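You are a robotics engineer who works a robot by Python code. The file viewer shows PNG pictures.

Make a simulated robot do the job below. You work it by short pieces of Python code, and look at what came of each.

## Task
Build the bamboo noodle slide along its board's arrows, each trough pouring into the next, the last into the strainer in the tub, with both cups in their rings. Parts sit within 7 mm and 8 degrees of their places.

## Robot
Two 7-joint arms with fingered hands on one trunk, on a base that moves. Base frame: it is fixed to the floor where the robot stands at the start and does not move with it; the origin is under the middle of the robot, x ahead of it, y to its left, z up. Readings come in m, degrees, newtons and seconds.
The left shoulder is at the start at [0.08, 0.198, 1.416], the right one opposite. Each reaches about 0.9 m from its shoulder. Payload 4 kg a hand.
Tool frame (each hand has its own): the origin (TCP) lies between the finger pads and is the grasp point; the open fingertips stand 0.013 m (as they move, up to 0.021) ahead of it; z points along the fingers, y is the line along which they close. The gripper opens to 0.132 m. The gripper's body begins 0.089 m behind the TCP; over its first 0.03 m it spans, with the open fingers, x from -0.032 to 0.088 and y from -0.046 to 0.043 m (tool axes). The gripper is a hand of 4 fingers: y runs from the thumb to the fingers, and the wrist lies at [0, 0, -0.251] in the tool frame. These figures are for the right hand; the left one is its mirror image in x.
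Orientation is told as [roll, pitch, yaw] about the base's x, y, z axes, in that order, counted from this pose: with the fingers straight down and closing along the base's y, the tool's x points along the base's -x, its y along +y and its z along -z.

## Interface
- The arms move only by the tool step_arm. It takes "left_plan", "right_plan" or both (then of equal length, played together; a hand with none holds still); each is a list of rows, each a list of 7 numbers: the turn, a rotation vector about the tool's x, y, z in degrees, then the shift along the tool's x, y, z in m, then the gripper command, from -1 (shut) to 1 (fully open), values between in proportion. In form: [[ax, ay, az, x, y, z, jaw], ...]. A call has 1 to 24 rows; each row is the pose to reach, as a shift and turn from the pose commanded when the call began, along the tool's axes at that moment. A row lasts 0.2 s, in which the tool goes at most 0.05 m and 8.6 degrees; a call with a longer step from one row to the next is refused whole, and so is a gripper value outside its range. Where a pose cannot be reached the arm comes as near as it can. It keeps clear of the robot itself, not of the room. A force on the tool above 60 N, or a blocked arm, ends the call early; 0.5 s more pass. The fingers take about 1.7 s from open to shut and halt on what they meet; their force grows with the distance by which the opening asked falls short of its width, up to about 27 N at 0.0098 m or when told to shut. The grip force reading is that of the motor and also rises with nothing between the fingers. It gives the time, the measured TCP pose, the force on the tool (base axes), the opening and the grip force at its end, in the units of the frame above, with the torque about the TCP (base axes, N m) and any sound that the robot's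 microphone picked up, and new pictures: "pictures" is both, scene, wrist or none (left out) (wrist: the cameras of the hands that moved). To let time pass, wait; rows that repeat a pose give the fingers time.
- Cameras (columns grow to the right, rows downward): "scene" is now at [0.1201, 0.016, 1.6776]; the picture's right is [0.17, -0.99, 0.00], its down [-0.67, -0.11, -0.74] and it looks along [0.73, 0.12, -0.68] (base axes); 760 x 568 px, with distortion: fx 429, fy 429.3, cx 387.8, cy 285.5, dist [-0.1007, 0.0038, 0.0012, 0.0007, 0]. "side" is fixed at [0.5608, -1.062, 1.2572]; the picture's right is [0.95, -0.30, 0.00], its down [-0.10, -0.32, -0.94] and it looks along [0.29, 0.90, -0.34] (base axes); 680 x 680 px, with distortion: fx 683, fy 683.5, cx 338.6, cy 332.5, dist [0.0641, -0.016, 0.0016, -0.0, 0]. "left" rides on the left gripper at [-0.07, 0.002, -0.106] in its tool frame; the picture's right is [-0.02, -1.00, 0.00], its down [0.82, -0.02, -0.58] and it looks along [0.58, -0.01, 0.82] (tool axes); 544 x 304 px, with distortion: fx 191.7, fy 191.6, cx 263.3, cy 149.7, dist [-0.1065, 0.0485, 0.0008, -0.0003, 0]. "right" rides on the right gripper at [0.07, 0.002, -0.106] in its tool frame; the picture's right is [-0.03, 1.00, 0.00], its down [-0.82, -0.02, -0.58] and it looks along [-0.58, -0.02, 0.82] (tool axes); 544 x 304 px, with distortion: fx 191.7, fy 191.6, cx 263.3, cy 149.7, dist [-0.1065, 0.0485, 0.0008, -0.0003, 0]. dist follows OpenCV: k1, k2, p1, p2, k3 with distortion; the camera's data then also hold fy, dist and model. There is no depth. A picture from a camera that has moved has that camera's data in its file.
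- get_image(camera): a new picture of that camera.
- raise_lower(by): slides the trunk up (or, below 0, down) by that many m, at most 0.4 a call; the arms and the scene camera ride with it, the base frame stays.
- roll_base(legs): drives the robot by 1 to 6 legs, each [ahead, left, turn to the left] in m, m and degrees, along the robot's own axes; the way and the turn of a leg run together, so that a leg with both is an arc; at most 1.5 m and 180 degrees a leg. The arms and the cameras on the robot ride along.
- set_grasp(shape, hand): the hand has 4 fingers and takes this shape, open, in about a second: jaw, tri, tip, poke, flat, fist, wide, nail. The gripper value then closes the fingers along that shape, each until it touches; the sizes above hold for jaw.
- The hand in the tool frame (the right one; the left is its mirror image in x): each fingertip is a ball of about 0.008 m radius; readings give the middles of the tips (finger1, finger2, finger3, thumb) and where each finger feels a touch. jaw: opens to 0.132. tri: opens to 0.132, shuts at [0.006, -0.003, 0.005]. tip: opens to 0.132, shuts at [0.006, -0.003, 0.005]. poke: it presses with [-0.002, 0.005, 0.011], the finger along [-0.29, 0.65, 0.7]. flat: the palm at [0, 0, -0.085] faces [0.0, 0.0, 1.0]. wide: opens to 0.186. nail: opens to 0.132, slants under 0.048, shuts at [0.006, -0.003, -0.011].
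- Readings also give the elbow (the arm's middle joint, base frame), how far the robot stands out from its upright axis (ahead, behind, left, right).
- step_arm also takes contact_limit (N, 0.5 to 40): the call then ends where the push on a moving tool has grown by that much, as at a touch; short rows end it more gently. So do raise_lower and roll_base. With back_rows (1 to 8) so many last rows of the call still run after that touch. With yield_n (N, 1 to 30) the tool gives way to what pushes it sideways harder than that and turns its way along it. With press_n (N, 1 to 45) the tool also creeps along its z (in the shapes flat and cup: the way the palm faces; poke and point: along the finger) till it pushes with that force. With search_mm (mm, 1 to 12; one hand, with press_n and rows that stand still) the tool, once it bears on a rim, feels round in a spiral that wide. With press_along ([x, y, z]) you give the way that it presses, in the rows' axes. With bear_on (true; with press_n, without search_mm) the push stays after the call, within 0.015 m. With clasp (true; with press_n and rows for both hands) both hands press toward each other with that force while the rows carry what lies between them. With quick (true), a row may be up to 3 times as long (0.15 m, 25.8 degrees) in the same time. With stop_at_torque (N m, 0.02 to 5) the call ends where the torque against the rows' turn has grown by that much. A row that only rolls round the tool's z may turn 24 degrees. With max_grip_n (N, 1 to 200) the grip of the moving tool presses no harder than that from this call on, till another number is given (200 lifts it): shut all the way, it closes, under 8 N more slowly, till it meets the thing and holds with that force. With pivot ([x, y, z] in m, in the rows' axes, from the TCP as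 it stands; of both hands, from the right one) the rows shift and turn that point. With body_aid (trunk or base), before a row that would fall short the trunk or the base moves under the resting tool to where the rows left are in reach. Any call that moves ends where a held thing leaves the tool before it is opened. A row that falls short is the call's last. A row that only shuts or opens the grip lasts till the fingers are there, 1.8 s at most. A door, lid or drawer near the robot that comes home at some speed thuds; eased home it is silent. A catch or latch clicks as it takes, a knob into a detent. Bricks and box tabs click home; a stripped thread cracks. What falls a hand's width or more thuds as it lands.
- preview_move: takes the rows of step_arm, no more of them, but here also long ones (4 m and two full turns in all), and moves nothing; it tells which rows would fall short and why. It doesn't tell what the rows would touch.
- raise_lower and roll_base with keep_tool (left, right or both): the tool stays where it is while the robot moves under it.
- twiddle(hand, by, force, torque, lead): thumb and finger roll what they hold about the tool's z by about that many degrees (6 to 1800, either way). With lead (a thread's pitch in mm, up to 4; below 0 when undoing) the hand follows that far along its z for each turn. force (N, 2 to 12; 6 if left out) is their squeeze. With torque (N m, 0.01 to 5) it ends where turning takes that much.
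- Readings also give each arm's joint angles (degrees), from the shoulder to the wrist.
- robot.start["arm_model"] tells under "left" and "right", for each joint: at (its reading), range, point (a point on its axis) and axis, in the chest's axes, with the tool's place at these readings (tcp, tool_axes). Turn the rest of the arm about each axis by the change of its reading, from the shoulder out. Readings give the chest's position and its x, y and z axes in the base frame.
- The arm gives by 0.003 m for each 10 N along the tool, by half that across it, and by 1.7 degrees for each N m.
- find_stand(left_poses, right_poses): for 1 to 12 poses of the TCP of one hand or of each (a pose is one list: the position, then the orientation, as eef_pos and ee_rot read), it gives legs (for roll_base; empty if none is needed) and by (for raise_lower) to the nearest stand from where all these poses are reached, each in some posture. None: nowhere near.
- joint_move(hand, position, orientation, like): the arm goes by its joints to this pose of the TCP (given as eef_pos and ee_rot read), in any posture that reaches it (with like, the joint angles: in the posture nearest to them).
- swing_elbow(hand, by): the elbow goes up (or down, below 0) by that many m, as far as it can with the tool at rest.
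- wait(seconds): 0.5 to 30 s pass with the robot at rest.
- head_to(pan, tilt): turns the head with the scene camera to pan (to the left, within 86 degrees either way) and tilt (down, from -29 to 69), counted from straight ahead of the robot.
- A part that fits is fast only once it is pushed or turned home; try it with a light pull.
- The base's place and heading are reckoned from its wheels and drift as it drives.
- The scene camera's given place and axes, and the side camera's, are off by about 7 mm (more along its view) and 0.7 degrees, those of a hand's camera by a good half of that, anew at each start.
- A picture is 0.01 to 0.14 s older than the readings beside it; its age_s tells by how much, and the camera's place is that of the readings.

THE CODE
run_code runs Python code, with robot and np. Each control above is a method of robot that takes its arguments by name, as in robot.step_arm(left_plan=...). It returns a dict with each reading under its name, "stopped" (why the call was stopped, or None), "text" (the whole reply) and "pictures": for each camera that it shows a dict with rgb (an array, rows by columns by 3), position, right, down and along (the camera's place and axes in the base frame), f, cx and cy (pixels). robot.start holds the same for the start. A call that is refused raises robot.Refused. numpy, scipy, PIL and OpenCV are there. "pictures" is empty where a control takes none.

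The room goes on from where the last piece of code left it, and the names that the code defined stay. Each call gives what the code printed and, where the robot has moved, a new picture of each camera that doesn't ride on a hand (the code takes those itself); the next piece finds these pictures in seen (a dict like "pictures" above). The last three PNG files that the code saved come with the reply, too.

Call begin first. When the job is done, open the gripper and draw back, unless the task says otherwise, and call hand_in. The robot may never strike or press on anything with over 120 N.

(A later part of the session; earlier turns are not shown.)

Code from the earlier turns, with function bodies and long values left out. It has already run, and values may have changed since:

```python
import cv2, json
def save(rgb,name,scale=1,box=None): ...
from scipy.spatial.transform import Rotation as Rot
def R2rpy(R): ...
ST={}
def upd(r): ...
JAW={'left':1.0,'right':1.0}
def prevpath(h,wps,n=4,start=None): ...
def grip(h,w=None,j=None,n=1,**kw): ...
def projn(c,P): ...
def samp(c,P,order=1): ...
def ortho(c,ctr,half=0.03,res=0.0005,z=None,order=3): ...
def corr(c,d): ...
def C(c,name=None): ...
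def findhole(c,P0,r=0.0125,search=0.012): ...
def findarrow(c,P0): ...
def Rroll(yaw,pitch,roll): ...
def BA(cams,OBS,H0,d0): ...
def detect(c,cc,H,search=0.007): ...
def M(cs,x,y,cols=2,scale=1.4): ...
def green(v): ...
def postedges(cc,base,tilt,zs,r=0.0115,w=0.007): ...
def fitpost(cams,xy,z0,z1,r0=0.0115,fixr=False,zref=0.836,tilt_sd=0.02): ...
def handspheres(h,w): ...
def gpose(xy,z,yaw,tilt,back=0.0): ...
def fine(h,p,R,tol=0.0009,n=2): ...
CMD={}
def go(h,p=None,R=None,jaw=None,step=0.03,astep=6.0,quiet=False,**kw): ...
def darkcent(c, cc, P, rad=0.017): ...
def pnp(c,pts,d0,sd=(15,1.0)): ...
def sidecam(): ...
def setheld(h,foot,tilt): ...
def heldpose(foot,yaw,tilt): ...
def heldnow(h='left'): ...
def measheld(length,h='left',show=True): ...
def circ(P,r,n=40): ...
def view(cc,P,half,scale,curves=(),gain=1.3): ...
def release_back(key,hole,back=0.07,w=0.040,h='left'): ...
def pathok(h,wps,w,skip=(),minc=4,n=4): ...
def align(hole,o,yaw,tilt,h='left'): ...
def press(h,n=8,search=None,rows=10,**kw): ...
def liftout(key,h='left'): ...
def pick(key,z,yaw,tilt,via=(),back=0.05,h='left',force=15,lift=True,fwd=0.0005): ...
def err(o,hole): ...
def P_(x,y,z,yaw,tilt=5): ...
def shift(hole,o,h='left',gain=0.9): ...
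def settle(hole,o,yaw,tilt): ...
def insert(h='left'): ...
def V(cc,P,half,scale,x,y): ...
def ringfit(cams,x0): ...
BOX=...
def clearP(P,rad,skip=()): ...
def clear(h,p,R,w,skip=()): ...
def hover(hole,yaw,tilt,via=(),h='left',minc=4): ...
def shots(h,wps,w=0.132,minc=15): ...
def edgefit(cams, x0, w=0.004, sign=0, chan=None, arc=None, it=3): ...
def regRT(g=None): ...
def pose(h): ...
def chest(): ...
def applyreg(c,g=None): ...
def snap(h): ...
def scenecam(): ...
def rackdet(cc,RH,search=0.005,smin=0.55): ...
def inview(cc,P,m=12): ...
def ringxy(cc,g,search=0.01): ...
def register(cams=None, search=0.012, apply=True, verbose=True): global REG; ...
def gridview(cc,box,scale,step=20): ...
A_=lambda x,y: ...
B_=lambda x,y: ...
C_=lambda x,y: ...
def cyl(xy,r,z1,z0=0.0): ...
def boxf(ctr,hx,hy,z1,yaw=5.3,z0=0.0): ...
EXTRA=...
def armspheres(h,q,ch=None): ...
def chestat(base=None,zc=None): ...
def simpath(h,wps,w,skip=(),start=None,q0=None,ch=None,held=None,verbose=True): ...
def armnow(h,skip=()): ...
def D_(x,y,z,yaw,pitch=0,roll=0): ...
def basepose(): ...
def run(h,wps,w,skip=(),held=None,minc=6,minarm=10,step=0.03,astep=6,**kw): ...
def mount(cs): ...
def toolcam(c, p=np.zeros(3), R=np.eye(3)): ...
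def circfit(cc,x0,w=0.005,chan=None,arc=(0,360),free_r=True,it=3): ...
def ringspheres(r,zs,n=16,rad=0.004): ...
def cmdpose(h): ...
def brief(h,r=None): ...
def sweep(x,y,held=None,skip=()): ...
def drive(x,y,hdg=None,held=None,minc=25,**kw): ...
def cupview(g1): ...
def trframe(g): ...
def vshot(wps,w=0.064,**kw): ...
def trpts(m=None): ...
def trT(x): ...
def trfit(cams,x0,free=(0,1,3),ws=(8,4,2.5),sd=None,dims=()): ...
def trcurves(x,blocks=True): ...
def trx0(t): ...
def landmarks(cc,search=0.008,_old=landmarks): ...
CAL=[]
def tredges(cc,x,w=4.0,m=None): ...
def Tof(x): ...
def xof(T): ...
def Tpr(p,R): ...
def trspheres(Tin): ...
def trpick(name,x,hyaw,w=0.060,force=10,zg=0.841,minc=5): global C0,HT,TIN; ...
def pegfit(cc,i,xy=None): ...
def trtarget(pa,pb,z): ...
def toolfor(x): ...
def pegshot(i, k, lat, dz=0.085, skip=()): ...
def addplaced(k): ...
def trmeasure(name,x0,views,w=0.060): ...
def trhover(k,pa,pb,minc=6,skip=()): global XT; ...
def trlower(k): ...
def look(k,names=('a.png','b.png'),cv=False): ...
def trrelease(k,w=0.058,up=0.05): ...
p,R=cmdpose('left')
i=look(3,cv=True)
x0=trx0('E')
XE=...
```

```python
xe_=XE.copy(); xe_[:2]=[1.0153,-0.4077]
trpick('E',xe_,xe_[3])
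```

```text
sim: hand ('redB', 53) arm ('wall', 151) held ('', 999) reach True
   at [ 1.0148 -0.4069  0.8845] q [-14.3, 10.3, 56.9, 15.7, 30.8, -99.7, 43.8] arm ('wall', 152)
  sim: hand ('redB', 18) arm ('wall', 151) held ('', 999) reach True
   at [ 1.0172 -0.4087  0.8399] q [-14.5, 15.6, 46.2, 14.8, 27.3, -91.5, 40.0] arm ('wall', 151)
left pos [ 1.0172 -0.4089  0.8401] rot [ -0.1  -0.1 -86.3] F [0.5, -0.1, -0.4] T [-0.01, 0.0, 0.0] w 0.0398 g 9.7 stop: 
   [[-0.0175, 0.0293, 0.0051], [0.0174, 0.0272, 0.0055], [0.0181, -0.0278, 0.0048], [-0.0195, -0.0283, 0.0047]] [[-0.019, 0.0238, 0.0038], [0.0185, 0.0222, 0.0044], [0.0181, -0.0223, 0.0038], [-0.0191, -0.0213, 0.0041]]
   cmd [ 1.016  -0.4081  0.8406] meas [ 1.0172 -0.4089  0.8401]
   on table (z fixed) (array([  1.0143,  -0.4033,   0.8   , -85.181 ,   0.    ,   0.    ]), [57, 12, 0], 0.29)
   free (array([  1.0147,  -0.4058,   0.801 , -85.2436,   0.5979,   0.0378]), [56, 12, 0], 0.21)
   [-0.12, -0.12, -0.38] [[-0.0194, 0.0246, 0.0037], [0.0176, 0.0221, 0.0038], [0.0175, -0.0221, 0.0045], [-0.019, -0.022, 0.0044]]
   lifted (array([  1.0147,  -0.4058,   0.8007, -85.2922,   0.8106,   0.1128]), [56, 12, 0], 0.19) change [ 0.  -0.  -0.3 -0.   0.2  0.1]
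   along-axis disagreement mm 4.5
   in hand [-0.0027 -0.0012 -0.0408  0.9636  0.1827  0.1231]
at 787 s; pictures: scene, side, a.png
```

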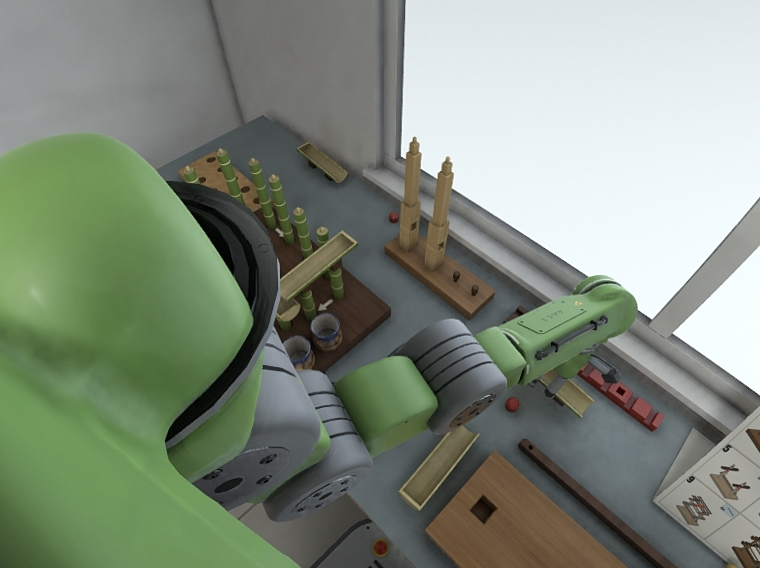

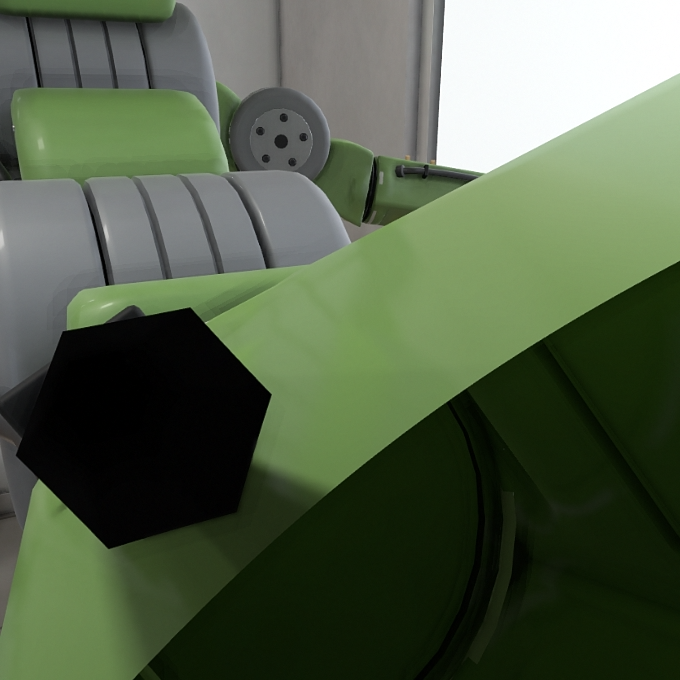

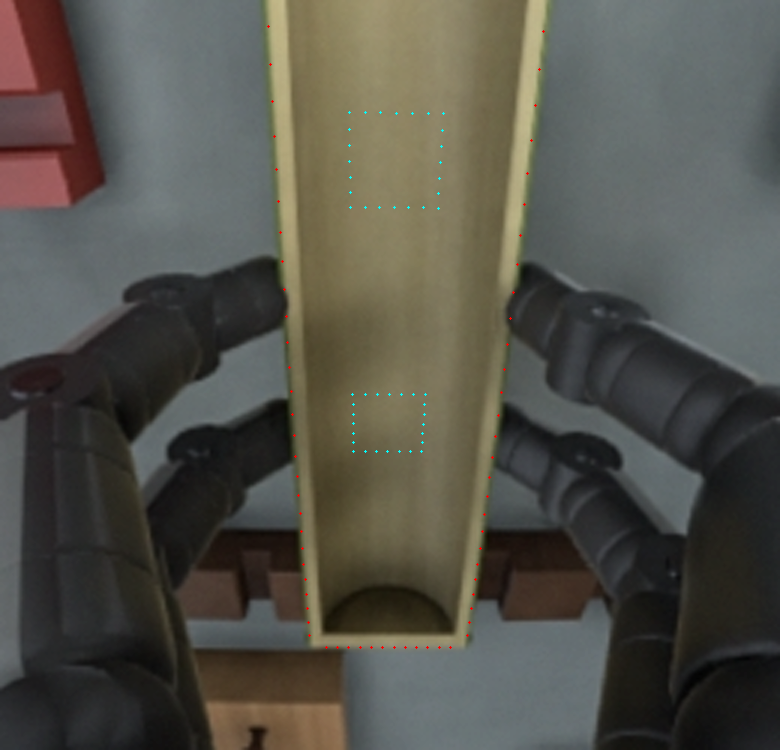

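```python
p,R=cmdpose('left')
run('left',[(np.r_[p[:2],0.95],R),D_(0.975,-0.41,1.10,-85)],0.045,held=HT)
drive(0.28,-0.10,held=HT); upd(robot.head_to(pan=22,tilt=58)); register(); print(basepose(),pose('left')[0],chest()[0]); brief('left')
c=snap('left'); cc=toolcam(c,*cmdpose('left')); xh=xof(Tpr(*cmdpose('left'))@TIN); print(xh,trfit([cc],xh,free=(0,1,2,3,4,5),ws=(3,2))[:3]); save(c['rgb'],'b.png',1.6)
```

```text
sim: hand ('redB', 53) arm ('wall', 149) held ('table', 42) reach True
   at [ 0.9744 -0.4095  1.1002] q [-15.5, -3.4, 96.4, 16.3, 54.2, -140.3, 69.6] arm ('wall', 195)
  sweep clearance ('F2', 65)
base [ 0.2865 -0.0971  5.289 ] chest z 1.4091 stop: None
register ['r0', 'r1', 'r2', 'r5', 'r6', 'r7', 'r8', 'a4'] shift mm [-1.6  5.5] deg 0.22 rms px 0.13
[ 0.2863 -0.0934  5.4041] [0.7997 0.0243 1.1015] [ 0.2885 -0.097   1.4087]
left pos [0.7997 0.0243 1.1015] rot [  0.1   0.  -84.9] F [0.3, -0.4, -1.4] T [-0.03, -0.03, -0.03] w 0.0398 g 9.1 stop: 
[  0.7984   0.0268   1.0606 -83.9319   0.181    0.2231] (array([  0.7978,   0.0278,   1.0623, -83.7378,  -1.2096,  -0.5964]), [53, 12, 0], 0.18)
at 794 s; pictures: scene, side, b.png
```

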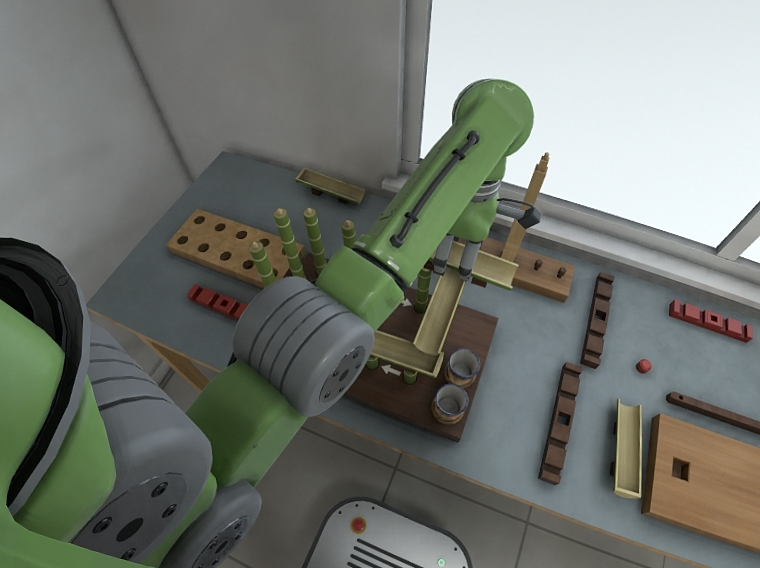

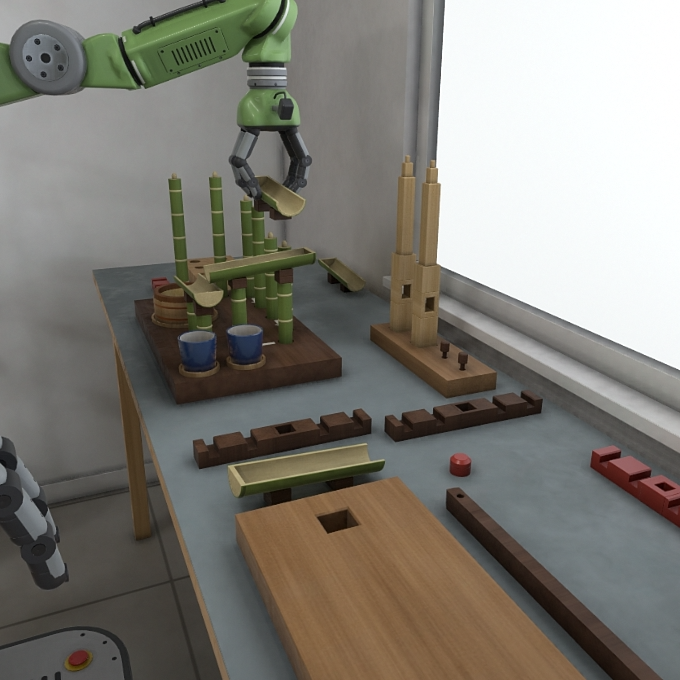

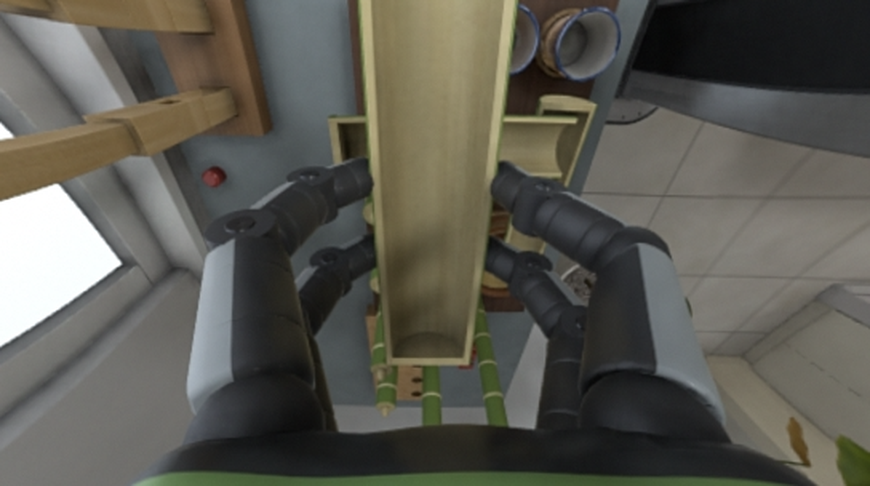

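```python
run('left',[D_(0.885,0.10,1.09,-85)],0.045,held=HT)
pa,ia=pegshot(4,2,0.062); pb,ib=pegshot(5,2,0.062)
print(pa,pb,np.linalg.norm(pa[:2]-pb[:2])); save(np.hstack([ia,ib]),'a.png')
```

```text
sim: hand ('up1', 73) arm ('up1', 191) held ('F2', 53) reach True
   at [0.8849 0.1005 1.088 ] q [-5.8, 22.2, 70.1, 13.0, 49.4, -133.3, 55.0] arm ('up1', 192)
  sim: hand ('B3', 30) arm ('up1', 192) held ('B3', 35) reach True
   at [0.8803 0.2071 1.0719] q [5.6, 23.2, 65.5, 15.4, 48.0, -131.2, 41.1] arm ('B5', 203)
  peg 5 (array([0.8245, 0.1684, 0.9901, 0.0115]), 0.7, 0.1) d mm [0.1 1.1] | by camera reading [0.1 2.2]
  sim: hand ('B3', 39) arm ('up1', 182) held ('B3', 36) reach True
   at [0.8899 0.1277 1.0731] q [-3.0, 23.1, 67.4, 12.7, 46.8, -129.7, 48.8] arm ('up1', 183)
  peg 6 (array([0.8315, 0.0894, 0.9901, 0.0116]), 0.84, 0.1) d mm [-0.2  1.6] | by camera reading [-1.4  1.4]
[0.8245 0.1684 0.9901 0.0115] [0.8315 0.0894 0.9901 0.0116] 0.07927441089957507
at 799 s; pictures: scene, side, a.png
```

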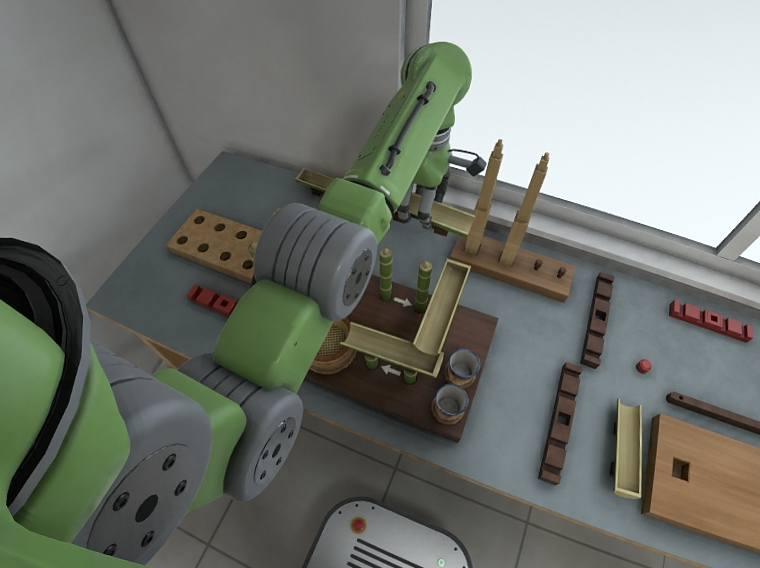

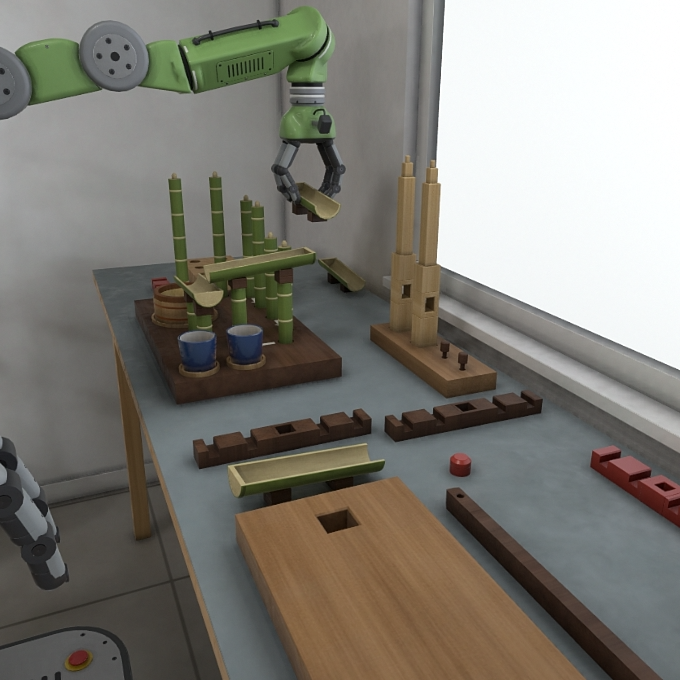

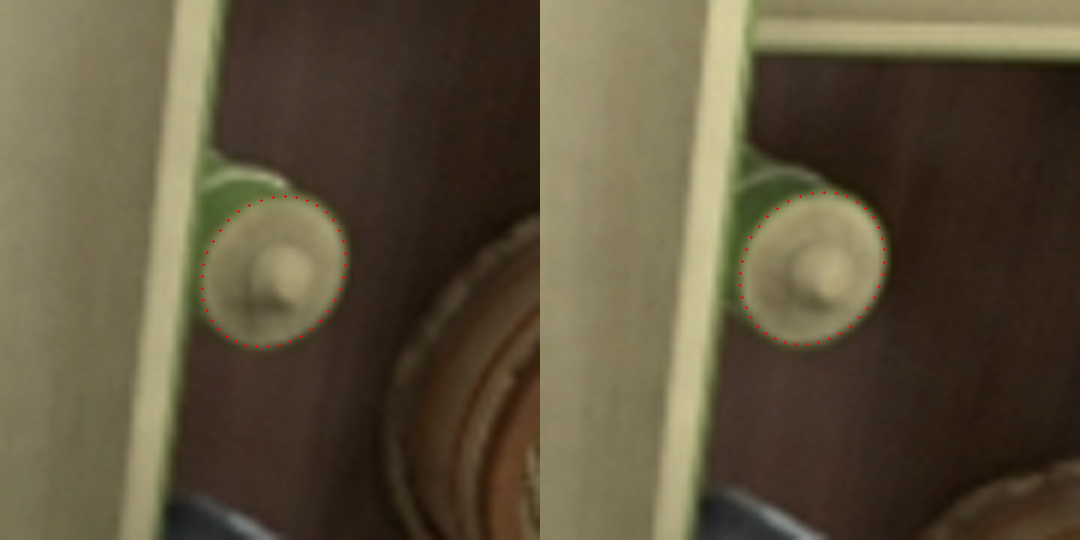

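```python
TIN[0,3]-=0.0006  # along-axis estimate tends to be a little far
print(TIN[:3,3])
trhover(2,pa,pb); i1=look(2); trlower(2); i2=look(2)
save(np.hstack([i1[0],i2[0]]),'a.png'); save(np.hstack([i1[1],i2[1]]),'b.png')
```

```text
[ 0.0021 -0.0012  0.0408]
  sim: hand ('F2', 61) arm ('up1', 193) held ('B3', 23) reach True
   at [0.8266 0.1292 1.0737] q [-2.7, 2.3, 87.7, 16.1, 50.2, -134.6, 51.7] arm ('up1', 223)
  sim: hand ('pl3', 64) arm ('up1', 204) held ('B3', 12) reach True
   at [0.829  0.1281 1.0498] q [-2.7, 1.7, 84.1, 18.0, 47.5, -130.6, 49.1] arm ('up1', 206)
left pos [0.8293 0.1281 1.05  ] rot [ -0.1  -0.1 -85.9] F [0.3, 0.1, 0.1] T [-0.01, 0.0, -0.03] w 0.0409 g 9.7 stop: 
  want [0.8294 0.1271 1.049 ]
left pos [0.8304 0.1274 1.0301] rot [ -0.1  -0.1 -85.9] F [-1.1, 0.2, -0.3] T [-0.02, -0.03, -0.02] w 0.0409 g 9.9 stop: stopped in row 15 (left hand): the force on the tool changed by as muc
   err mm [1.  0.4 2.1] deg 0.09
[0.18, 0.12, -0.21]
left pos [0.8302 0.1273 1.0301] rot [ -0.1  -0.1 -85.9] F [-0.8, -0.5, -0.2] T [-0.01, 0.01, -0.01] w 0.0409 g 10.1 stop: 
frame [0.8288 0.1292 0.9892] want z 0.9901
at 807 s; pictures: scene, side, a.png, b.png
```

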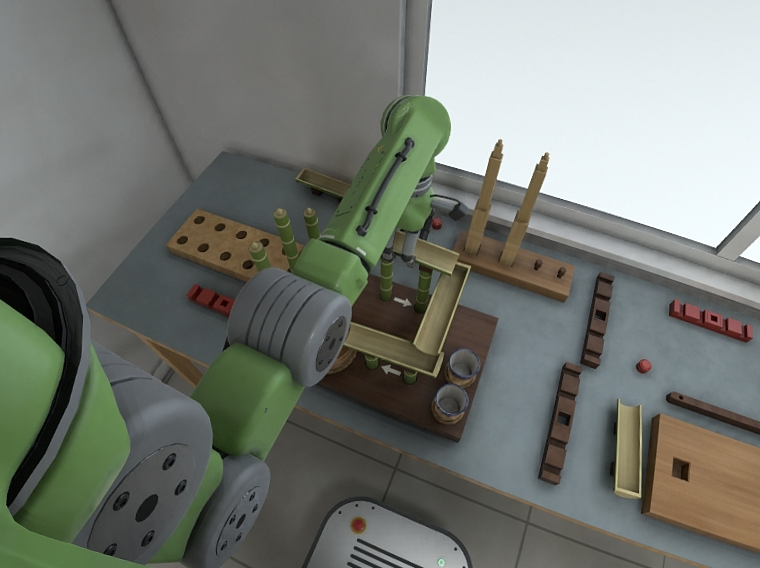

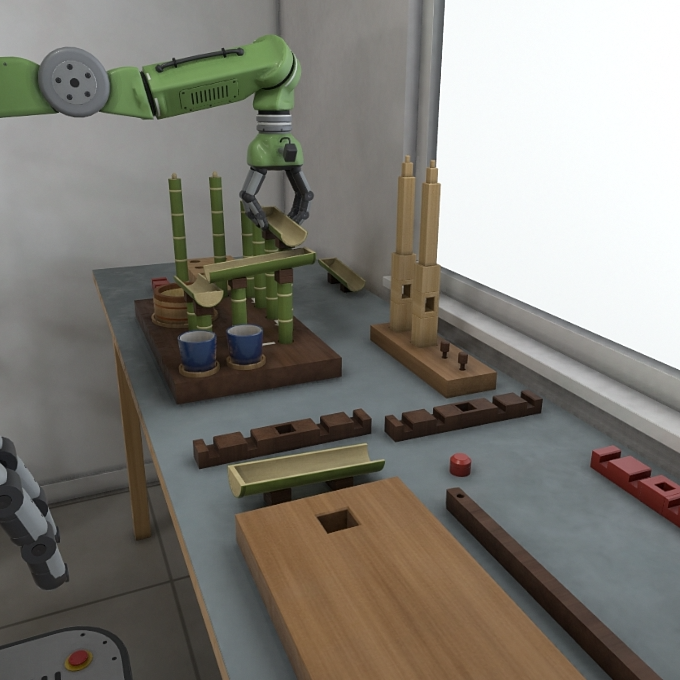

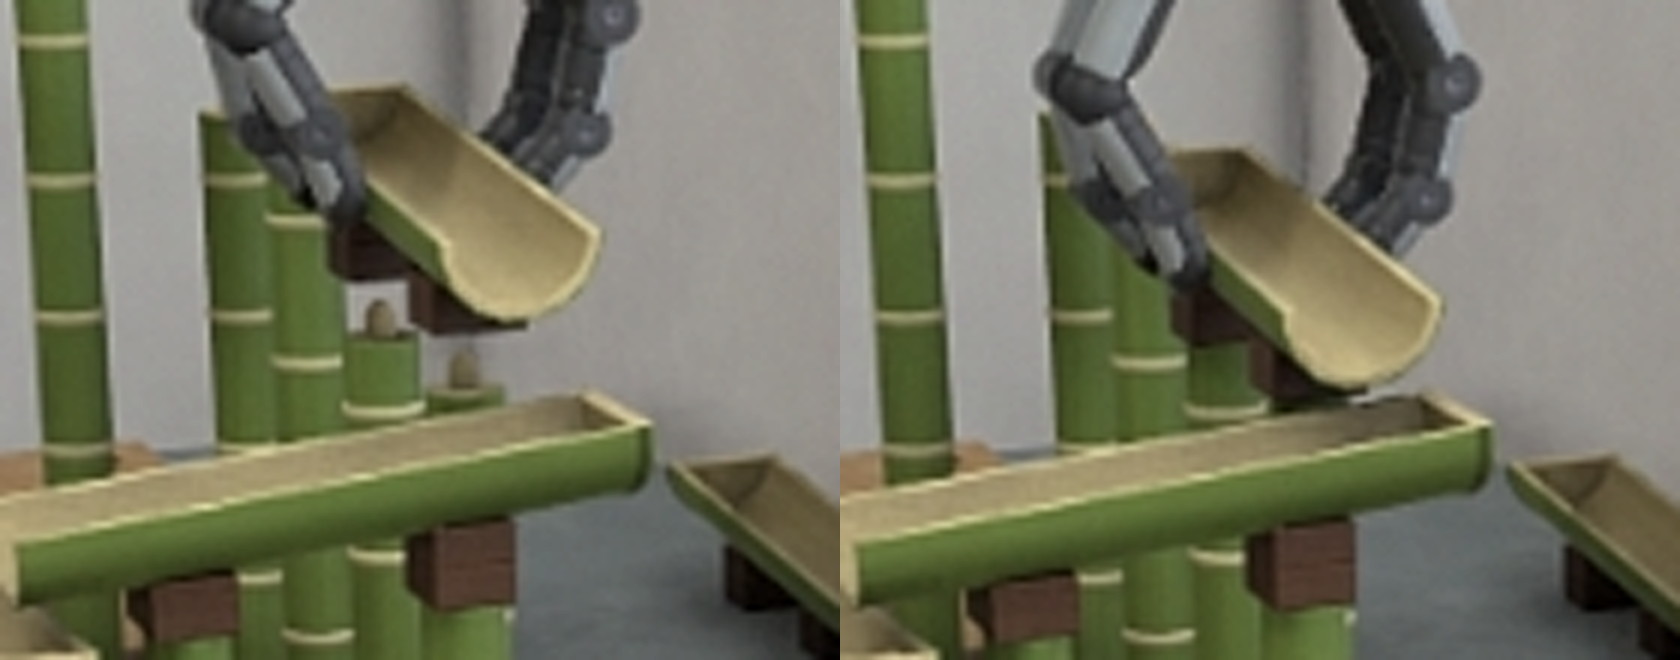

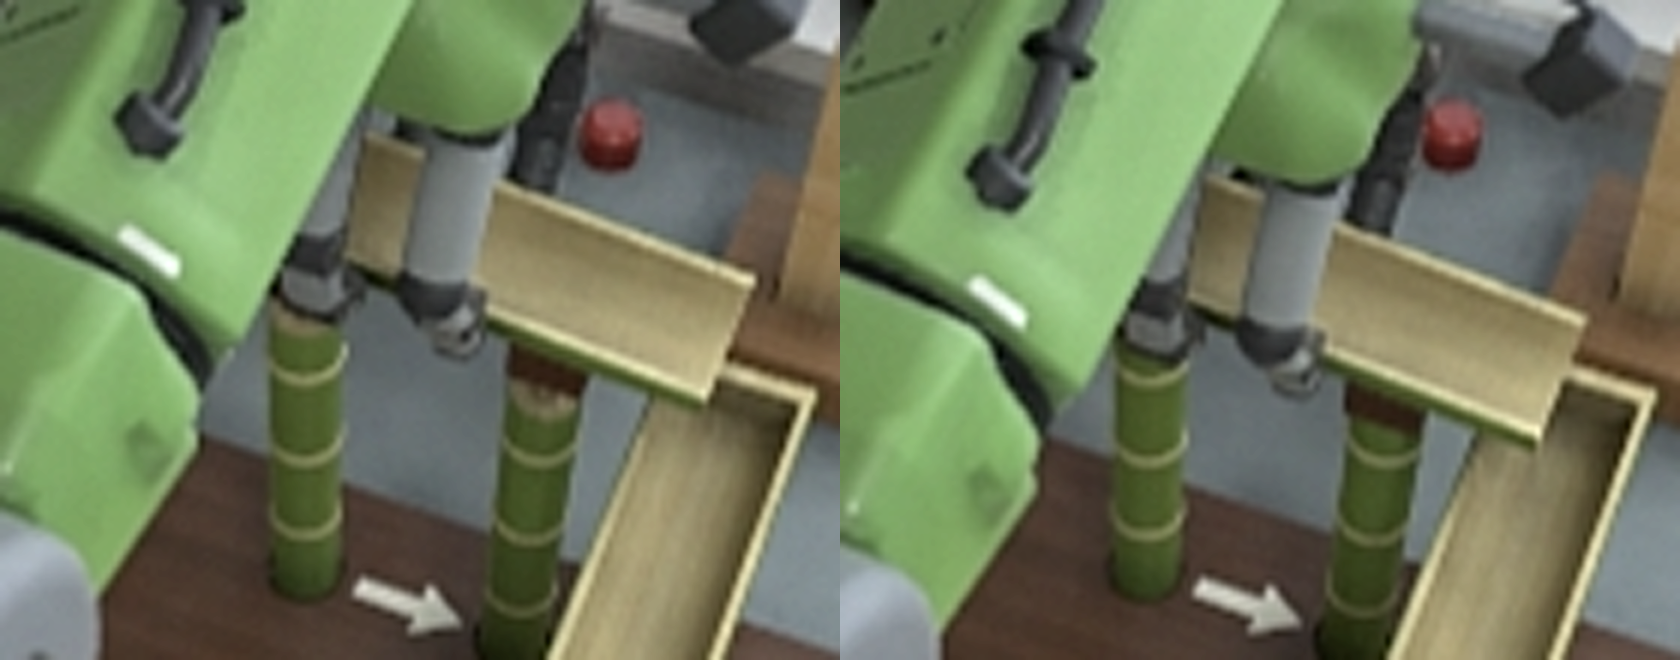

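```python
trrelease(2)
p,R=cmdpose('left')
run('left',[(np.r_[p[:2],1.17],R)],0.058)
c=snap('right'); save(c['rgb'],'b.png',2); print(c['position'],c['along'],c['right'],c['down'])
print(BOX); print(robot.start['text'][:1500])
```

```text
left pos [0.8301 0.1273 1.0302] rot [ -0.1  -0.1 -85.9] F [0.4, -0.7, 0.4] T [-0.02, 0.01, -0.01] w 0.0571 g 0.1 stop: 
left pos [0.8306 0.1272 1.0804] rot [  0.1   0.  -85.9] F [0.9, 0.6, 0.4] T [0.01, 0.01, -0.01] w 0.0571 g 0.1 stop: 
   err mm [ 0.5 -0.2  0.2] deg 0.22
  sim: hand ('pl2', 52) arm ('up1', 236) held ('', 999) reach True
   at [0.8295 0.1267 1.1707] q [-2.7, 13.5, 96.6, 2.9, 60.7, -148.4, 62.2] arm ('B5', 279)
[ 0.4265 -0.6557  1.1247] [ 0.0879 -0.5743 -0.814 ] [0.9889 0.1487 0.0019] [ 0.12  -0.805  0.581]
{'table': ([0.484, 0.8], 0.6, 1.95, 0.8), 'board': ([0.5751, 0.357], 0.272, 0.456, 0.836), 'rack': ([0.7051, 0.7139], 0.135, 0.323, 0.83), 'red': ([0.618, 0.574], 0.036, 0.197, 0.823)}
t: 0.0
left_eef_pos: [0.3501, 0.3982, 0.9869]
left_ee_rot: [0.1, 0.0, -0.1]
left_ft_force: [-0.2, 0.5, 0.7]
left_ft_torque: [-0.02, 0.0, -0.01]
left_width: 0.1319
left_grip_force: 0.0
left_shape: jaw
left_fingertips: [[-0.0184, 0.0736, 0.006], [0.0176, 0.0744, 0.0051], [0.0178, -0.0735, 0.0051], [-0.0175, -0.0744, 0.0051]]
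left_joint angles: [36.5, -30.7, 65.3, 78.2, 60.1, -148.1, 113.7]
left_elbow: [0.1104, 0.2191, 1.1553]
right_eef_pos: [0.3887, -0.0188, 1.0866]
right_ee_rot: [0.1, 0.0, 0.0]
right_ft_force: [0.4, -0.1, 0.0]
right_ft_torque: [-0.02, -0.03, -0.02]
right_width: 0.132
right_grip_force: 0.0
right_shape: jaw
right_fingertips: [[0.0184, 0.0741, 0.0055], [-0.0181, 0.0741, 0.0055], [-0.0182, -0.0742, 0.0049], [0.0183, -0.0746, 0.0053]]
right_joint angles: [-30.0, -34.8, 95.2, 57.9, 105.8, 163.9, 45.8]
right_elbow: [0.1396, -0.165, 1.2248]
trunk travel left (down, up): [-0.825, 0.015]
robot x, y, heading: [-0.0013, -0.0025, -0.1]
stands out: [0.449, 0.275, 0.481, 0.323]
chest position: [0.0015, 0.0017, 1.416]
chest axes: [[1.0, 0.0, -0.0012], [0.0, 1.0, -0.0007], [0.0012, 0.0007, 1.0]]
head pan, tilt: [9.5, 42.6]
at 813 s; pictures: scene, side, a.png, b.png
```

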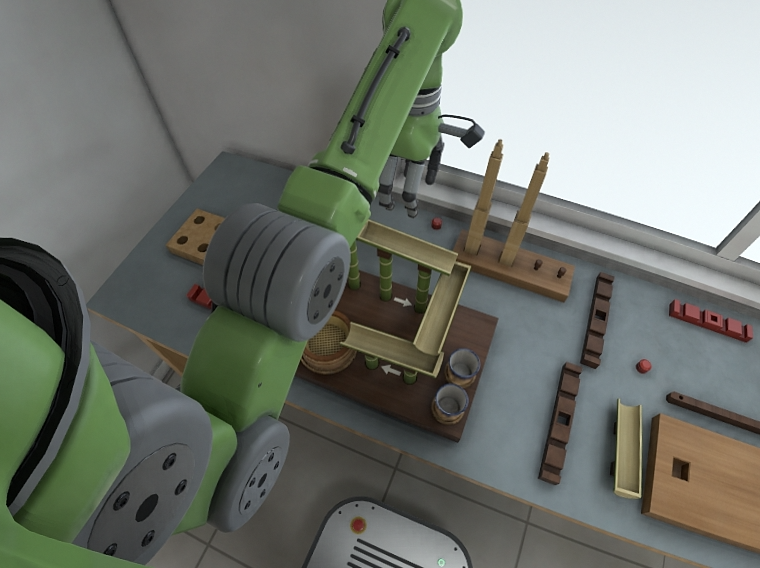

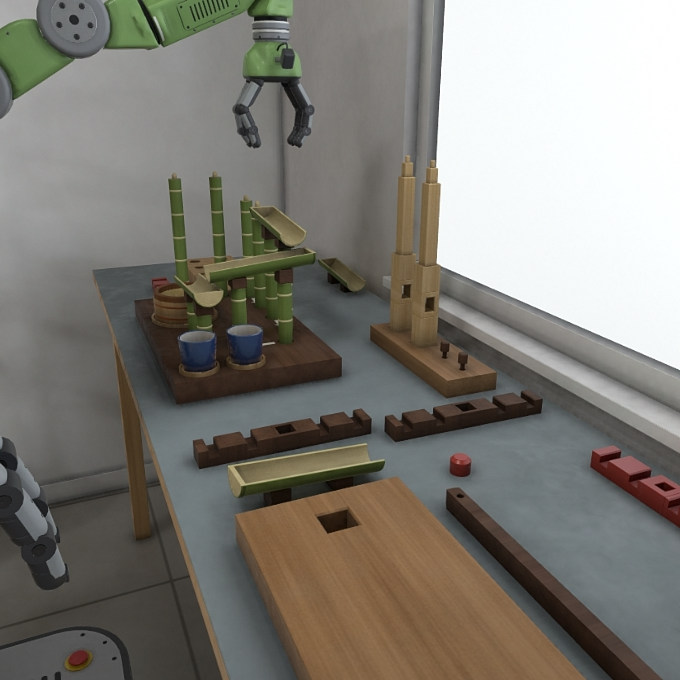

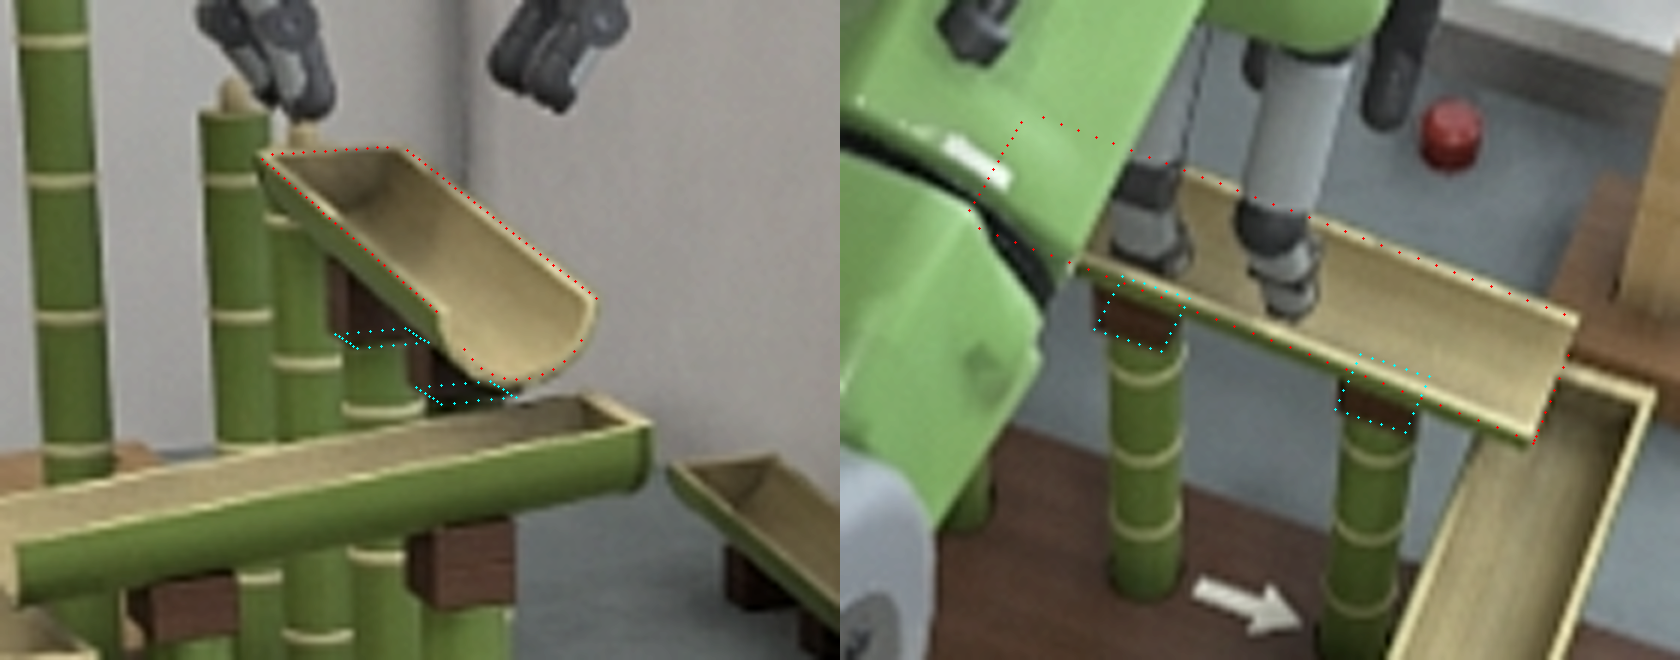

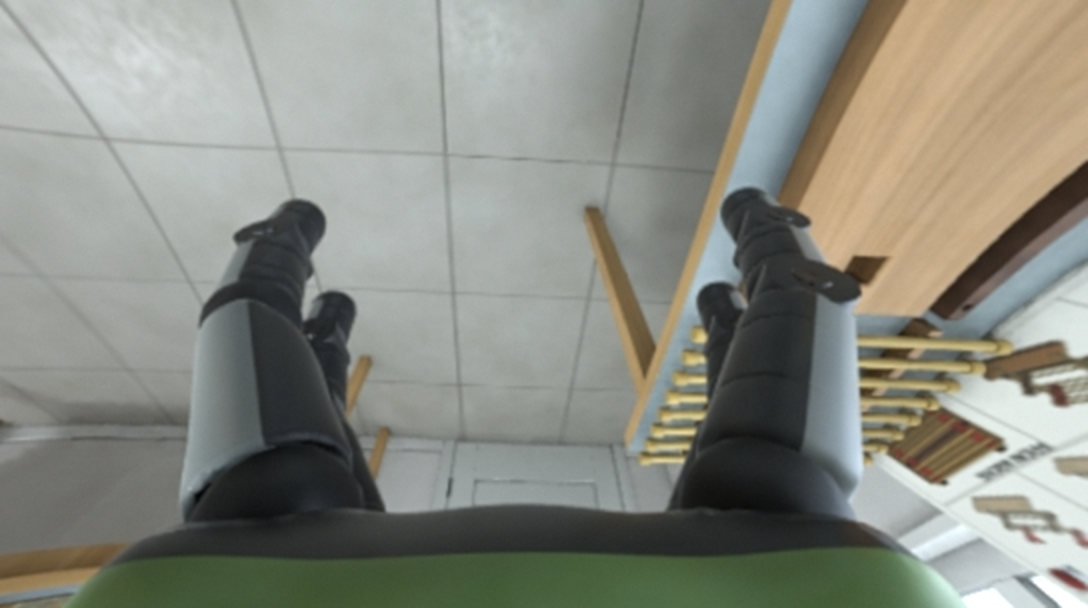

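```python
CMD.pop('right',None); PR0=pose('right'); print(PR0[0],R2rpy(PR0[1]),ST['right_joint angles'],JAW)
pr,Rr=PR0
wp=[(pr,Rr@Rot.from_euler('z',a,degrees=True).as_matrix()) for a in (-90,-170)]
print(prevpath('right',wp,n=4))
```

```text
[ 0.4388 -0.7238  1.019 ] [  0.2     -0.1    -79.9959] [88.4, -5.8, 64.6, 54.4, 119.6, 148.5, 26.2] {'left': -0.12121212121212122, 'right': 1.0}
every row is in reach
at 813 s; pictures: scene, side
```

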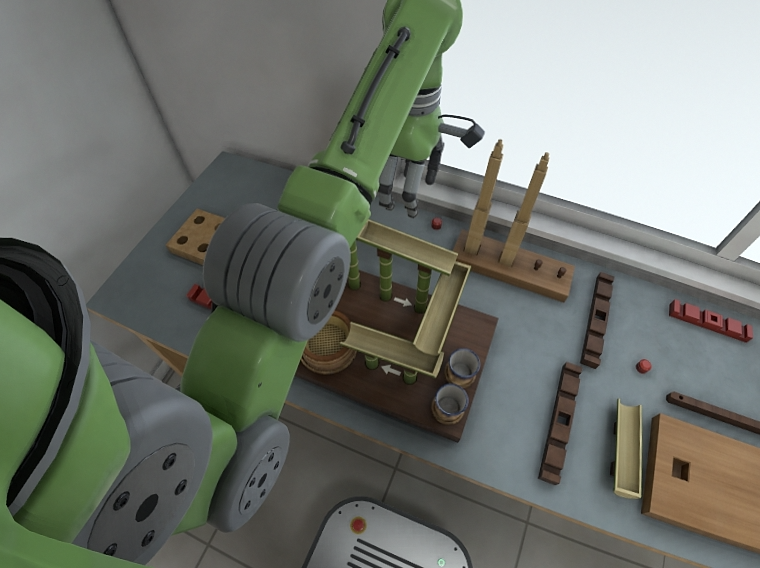

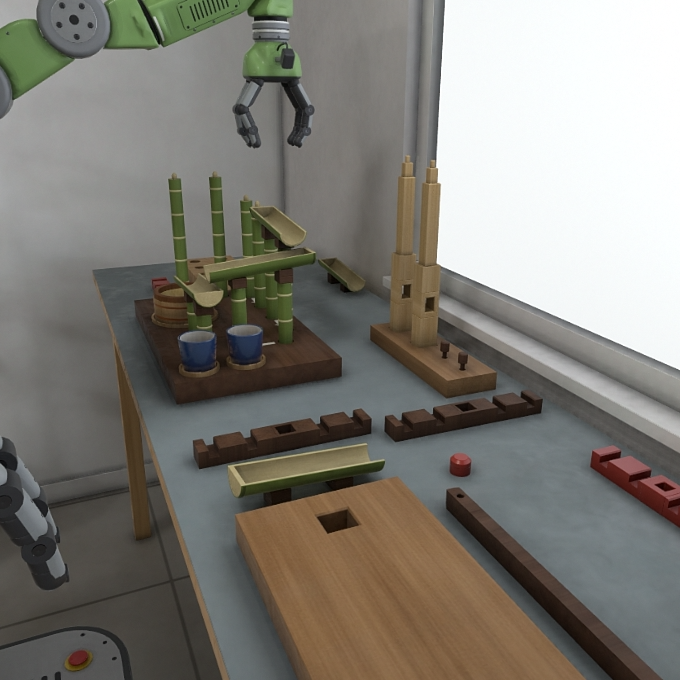

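```python
for a,b in wp: go('right',a,b,quiet=True,astep=8)
upd(robot.wait(seconds=0.5)); c=snap('right'); cc=C(c); bp=basepose(); a=np.radians(bp[2]); ex=np.array([np.cos(a),np.sin(a),0]); ey=np.array([-ex[1],ex[0],0])
cv=[]
for d,col in ((0.0,(255,0,0)),(0.1,(0,255,0)),(-0.1,(0,0,255))):
    cv.append((np.array([np.r_[bp[:2],z]+ex*d for z in np.linspace(0.3,1.1,33)]),col))
cv.append((np.array([np.r_[bp[:2],0.8]+ex*d for d in np.linspace(-.3,.3,31)]),(255,255,0)))
im=np.clip(cv2.resize(cc['rgb'],None,fx=2.5,fy=2.5,interpolation=cv2.INTER_CUBIC)*1.2,0,255).astype(np.uint8)
for P,col in cv:
    for q in (projn(cc,P)+.5)*2.5: cv2.circle(im,tuple(np.round(q).astype(int)),2,col,-1)
save(im,'a.png')
```

```text
at 818 s; pictures: scene, side, a.png
```

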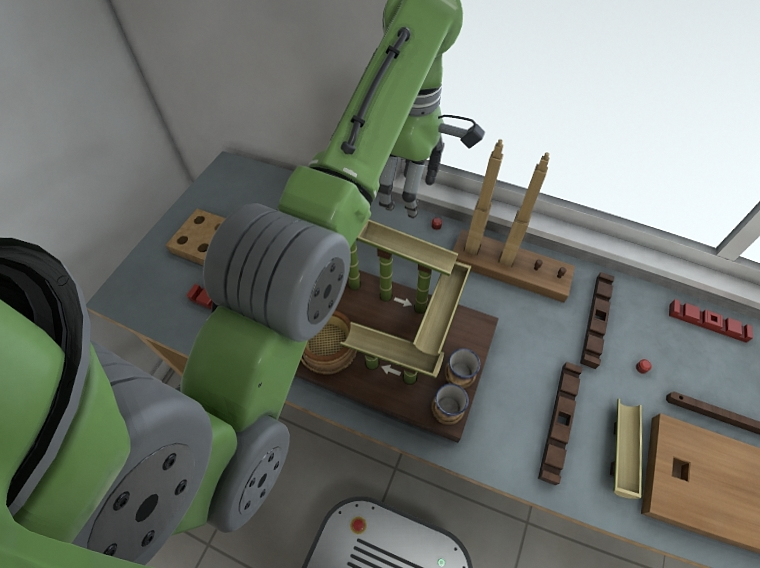

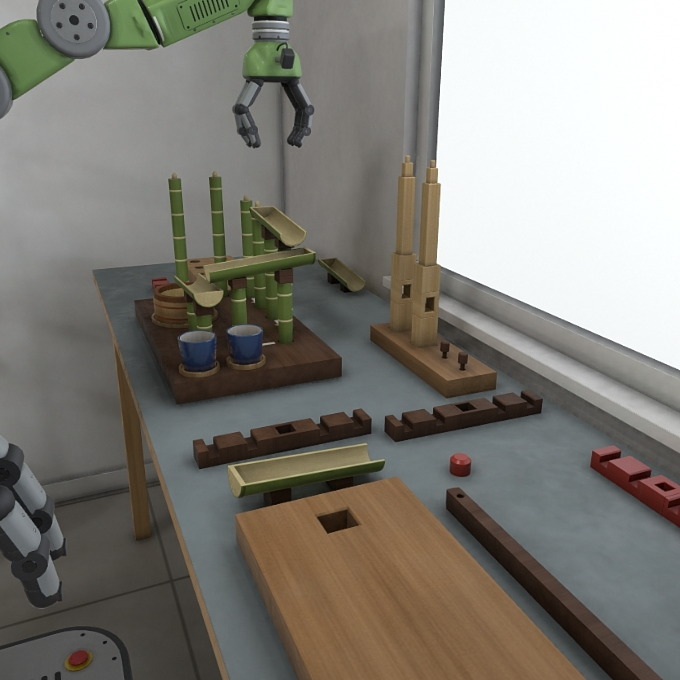

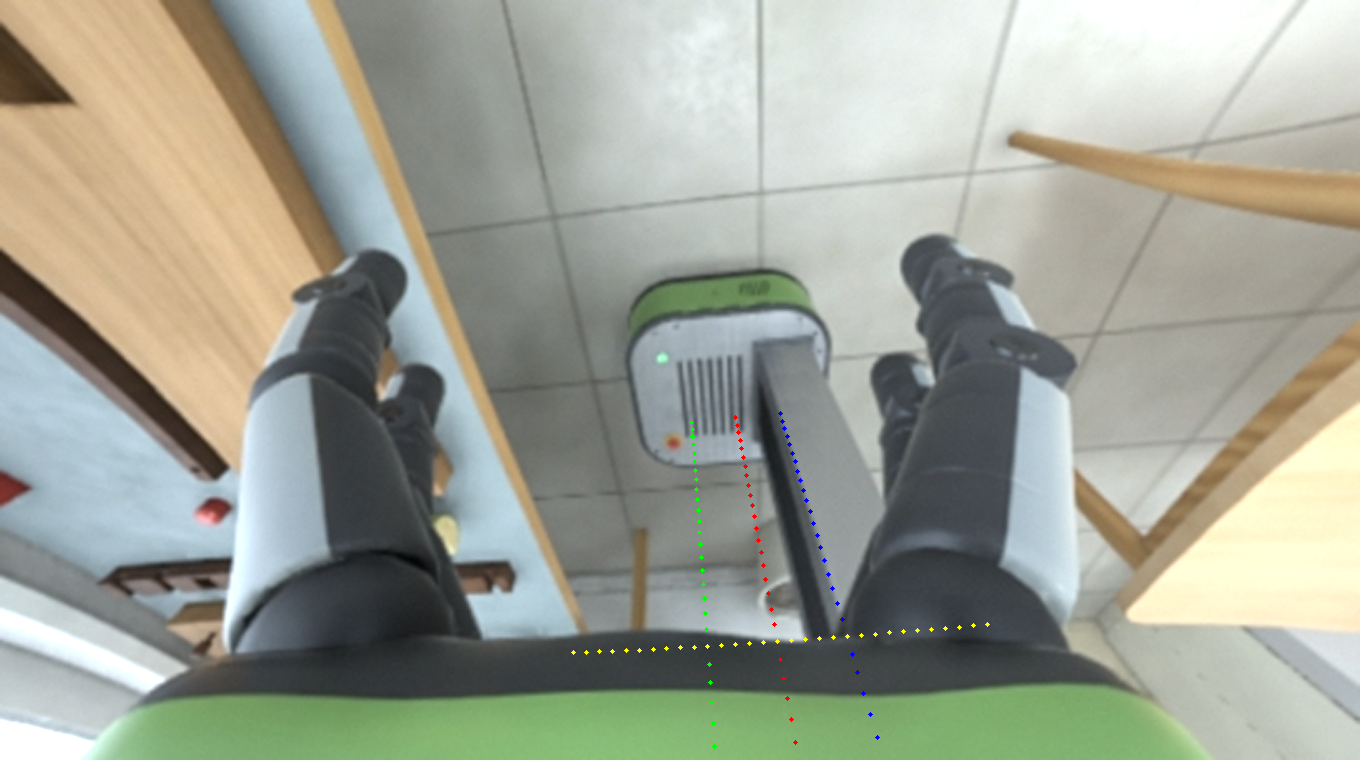

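```python
for a,b in [wp[0],PR0]: go('right',a,b,quiet=True,astep=8)
run('left',[D_(0.82,0.10,1.17,-86)],0.058)
drive(0.455,0.30); upd(robot.head_to(pan=-5,tilt=62)); register(); print(basepose(),pose('left')[0],chest()[0],pose('right')[0])
```

```text
sim: hand ('pl2', 125) arm ('B5', 272) held ('', 999) reach True
   at [0.8209 0.1005 1.1694] q [-5.9, 9.4, 96.4, 9.7, 66.2, -155.1, 71.0] arm ('B5', 278)
  sweep clearance ('wall', 74)
base [0.454  0.2977 5.0041] chest z 1.4082 stop: None
register ['r1', 'r2', 'r3', 'r4', 'r6', 'r7', 'r8', 'r9', 'a1', 'a2', 'a3'] shift mm [2.5 2.9] deg 0.24 rms px 0.19
[0.4563 0.2995 5.2395] [0.9891 0.4936 1.1704] [0.46   0.2957 1.4081] [ 0.6095 -0.3328  1.0192]
at 829 s; pictures: scene, side
```

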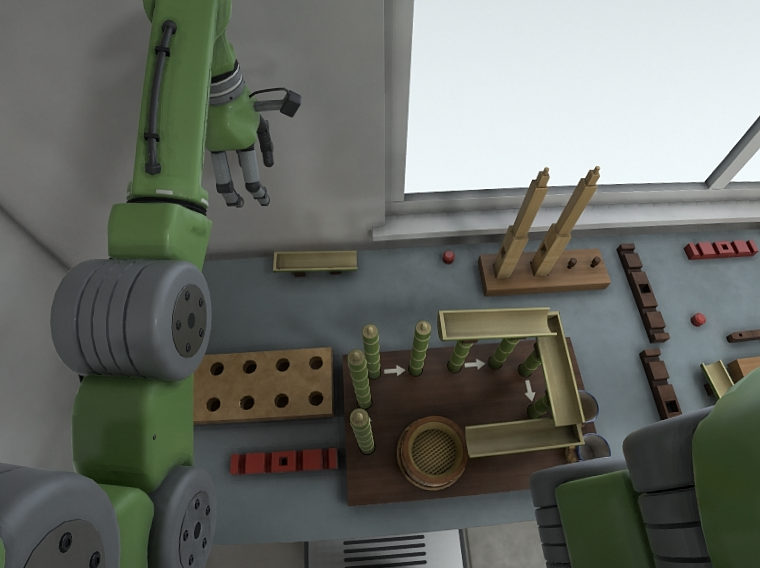

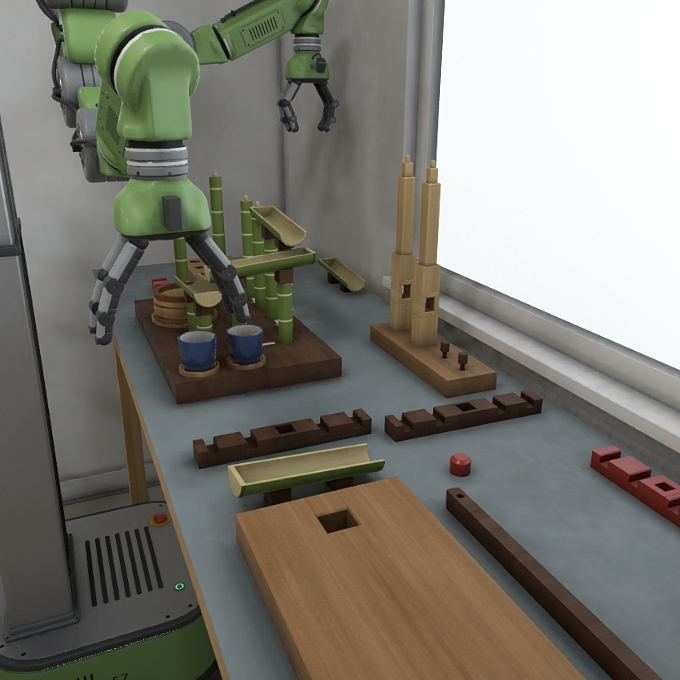

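```python
x0=trx0('A'); print(x0)
for k in ('wall','wallL','sill'): print(k,EXTRA[k](np.array([[1.0567,0.4545,0.9],[1.0567,0.4545,1.1],[1.0567,0.2,0.9]])))
simpath('left',[D_(1.0,0.46,0.95,-85),D_(x0[0],x0[1],0.885,-85),D_(x0[0],x0[1],0.841,-85)],0.056,skip=['trA'])
grip('left',0.056)
XA=trmeasure('A',x0,[[D_(1.0,0.46,1.05,-130),D_(1.04,0.455,0.95,-175)],[D_(1.02,0.44,0.95,-130),D_(1.03,0.42,0.94,-85)]],w=0.056)
save(np.vstack([CAL[-2]['rgb'],CAL[-1]['rgb']]),'b.png',1.8)
```

```text
[  1.0565   0.4569   0.8    -84.8348   0.       0.    ]
wall [0.0775 0.0775 0.1011]
wallL [0.6075 0.6075 0.8609]
sill [0.136  0.273  0.0859]
    -> [1.   0.46 0.95] q [ -10    3   59   36   42 -121   51] ok
    -> [1.056 0.457 0.885] q [ -10   27   32   25   32 -101   41] ok
    -> [1.056 0.457 0.841] q [-10  34  21  22  27 -91  36] ok
  sim: hand ('wall', 11) arm ('wall', 30) held ('', 999) reach True
  sim: hand ('wall', 29) arm ('wall', 46) held ('', 999) reach True
   at [1.0415 0.4557 0.9494] q [-10.2, 19.6, 36.4, 43.6, 42.9, -123.8, -37.0] arm ('wall', 45)
  sim: hand ('wall', 32) arm ('wall', 49) held ('', 999) reach True
   at [1.0299 0.4193 0.9395] q [-14.1, 14.6, 49.0, 31.1, 38.7, -116.2, 53.0] arm ('wall', 61)
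  joint (array([  1.0561,   0.4581,   0.8   , -85.0464,   0.    ,   0.    ]), [104, 18, 9], 0.35)
  single (array([  1.0567,   0.4582,   0.8   , -84.786 ,   0.    ,   0.    ]), [50, 6, 9], 0.21)
  single (array([  1.0556,   0.4579,   0.8   , -84.8017,   0.    ,   0.    ]), [53, 12, 0], 0.07)
at 839 s; pictures: scene, side, a.png, b.png
```

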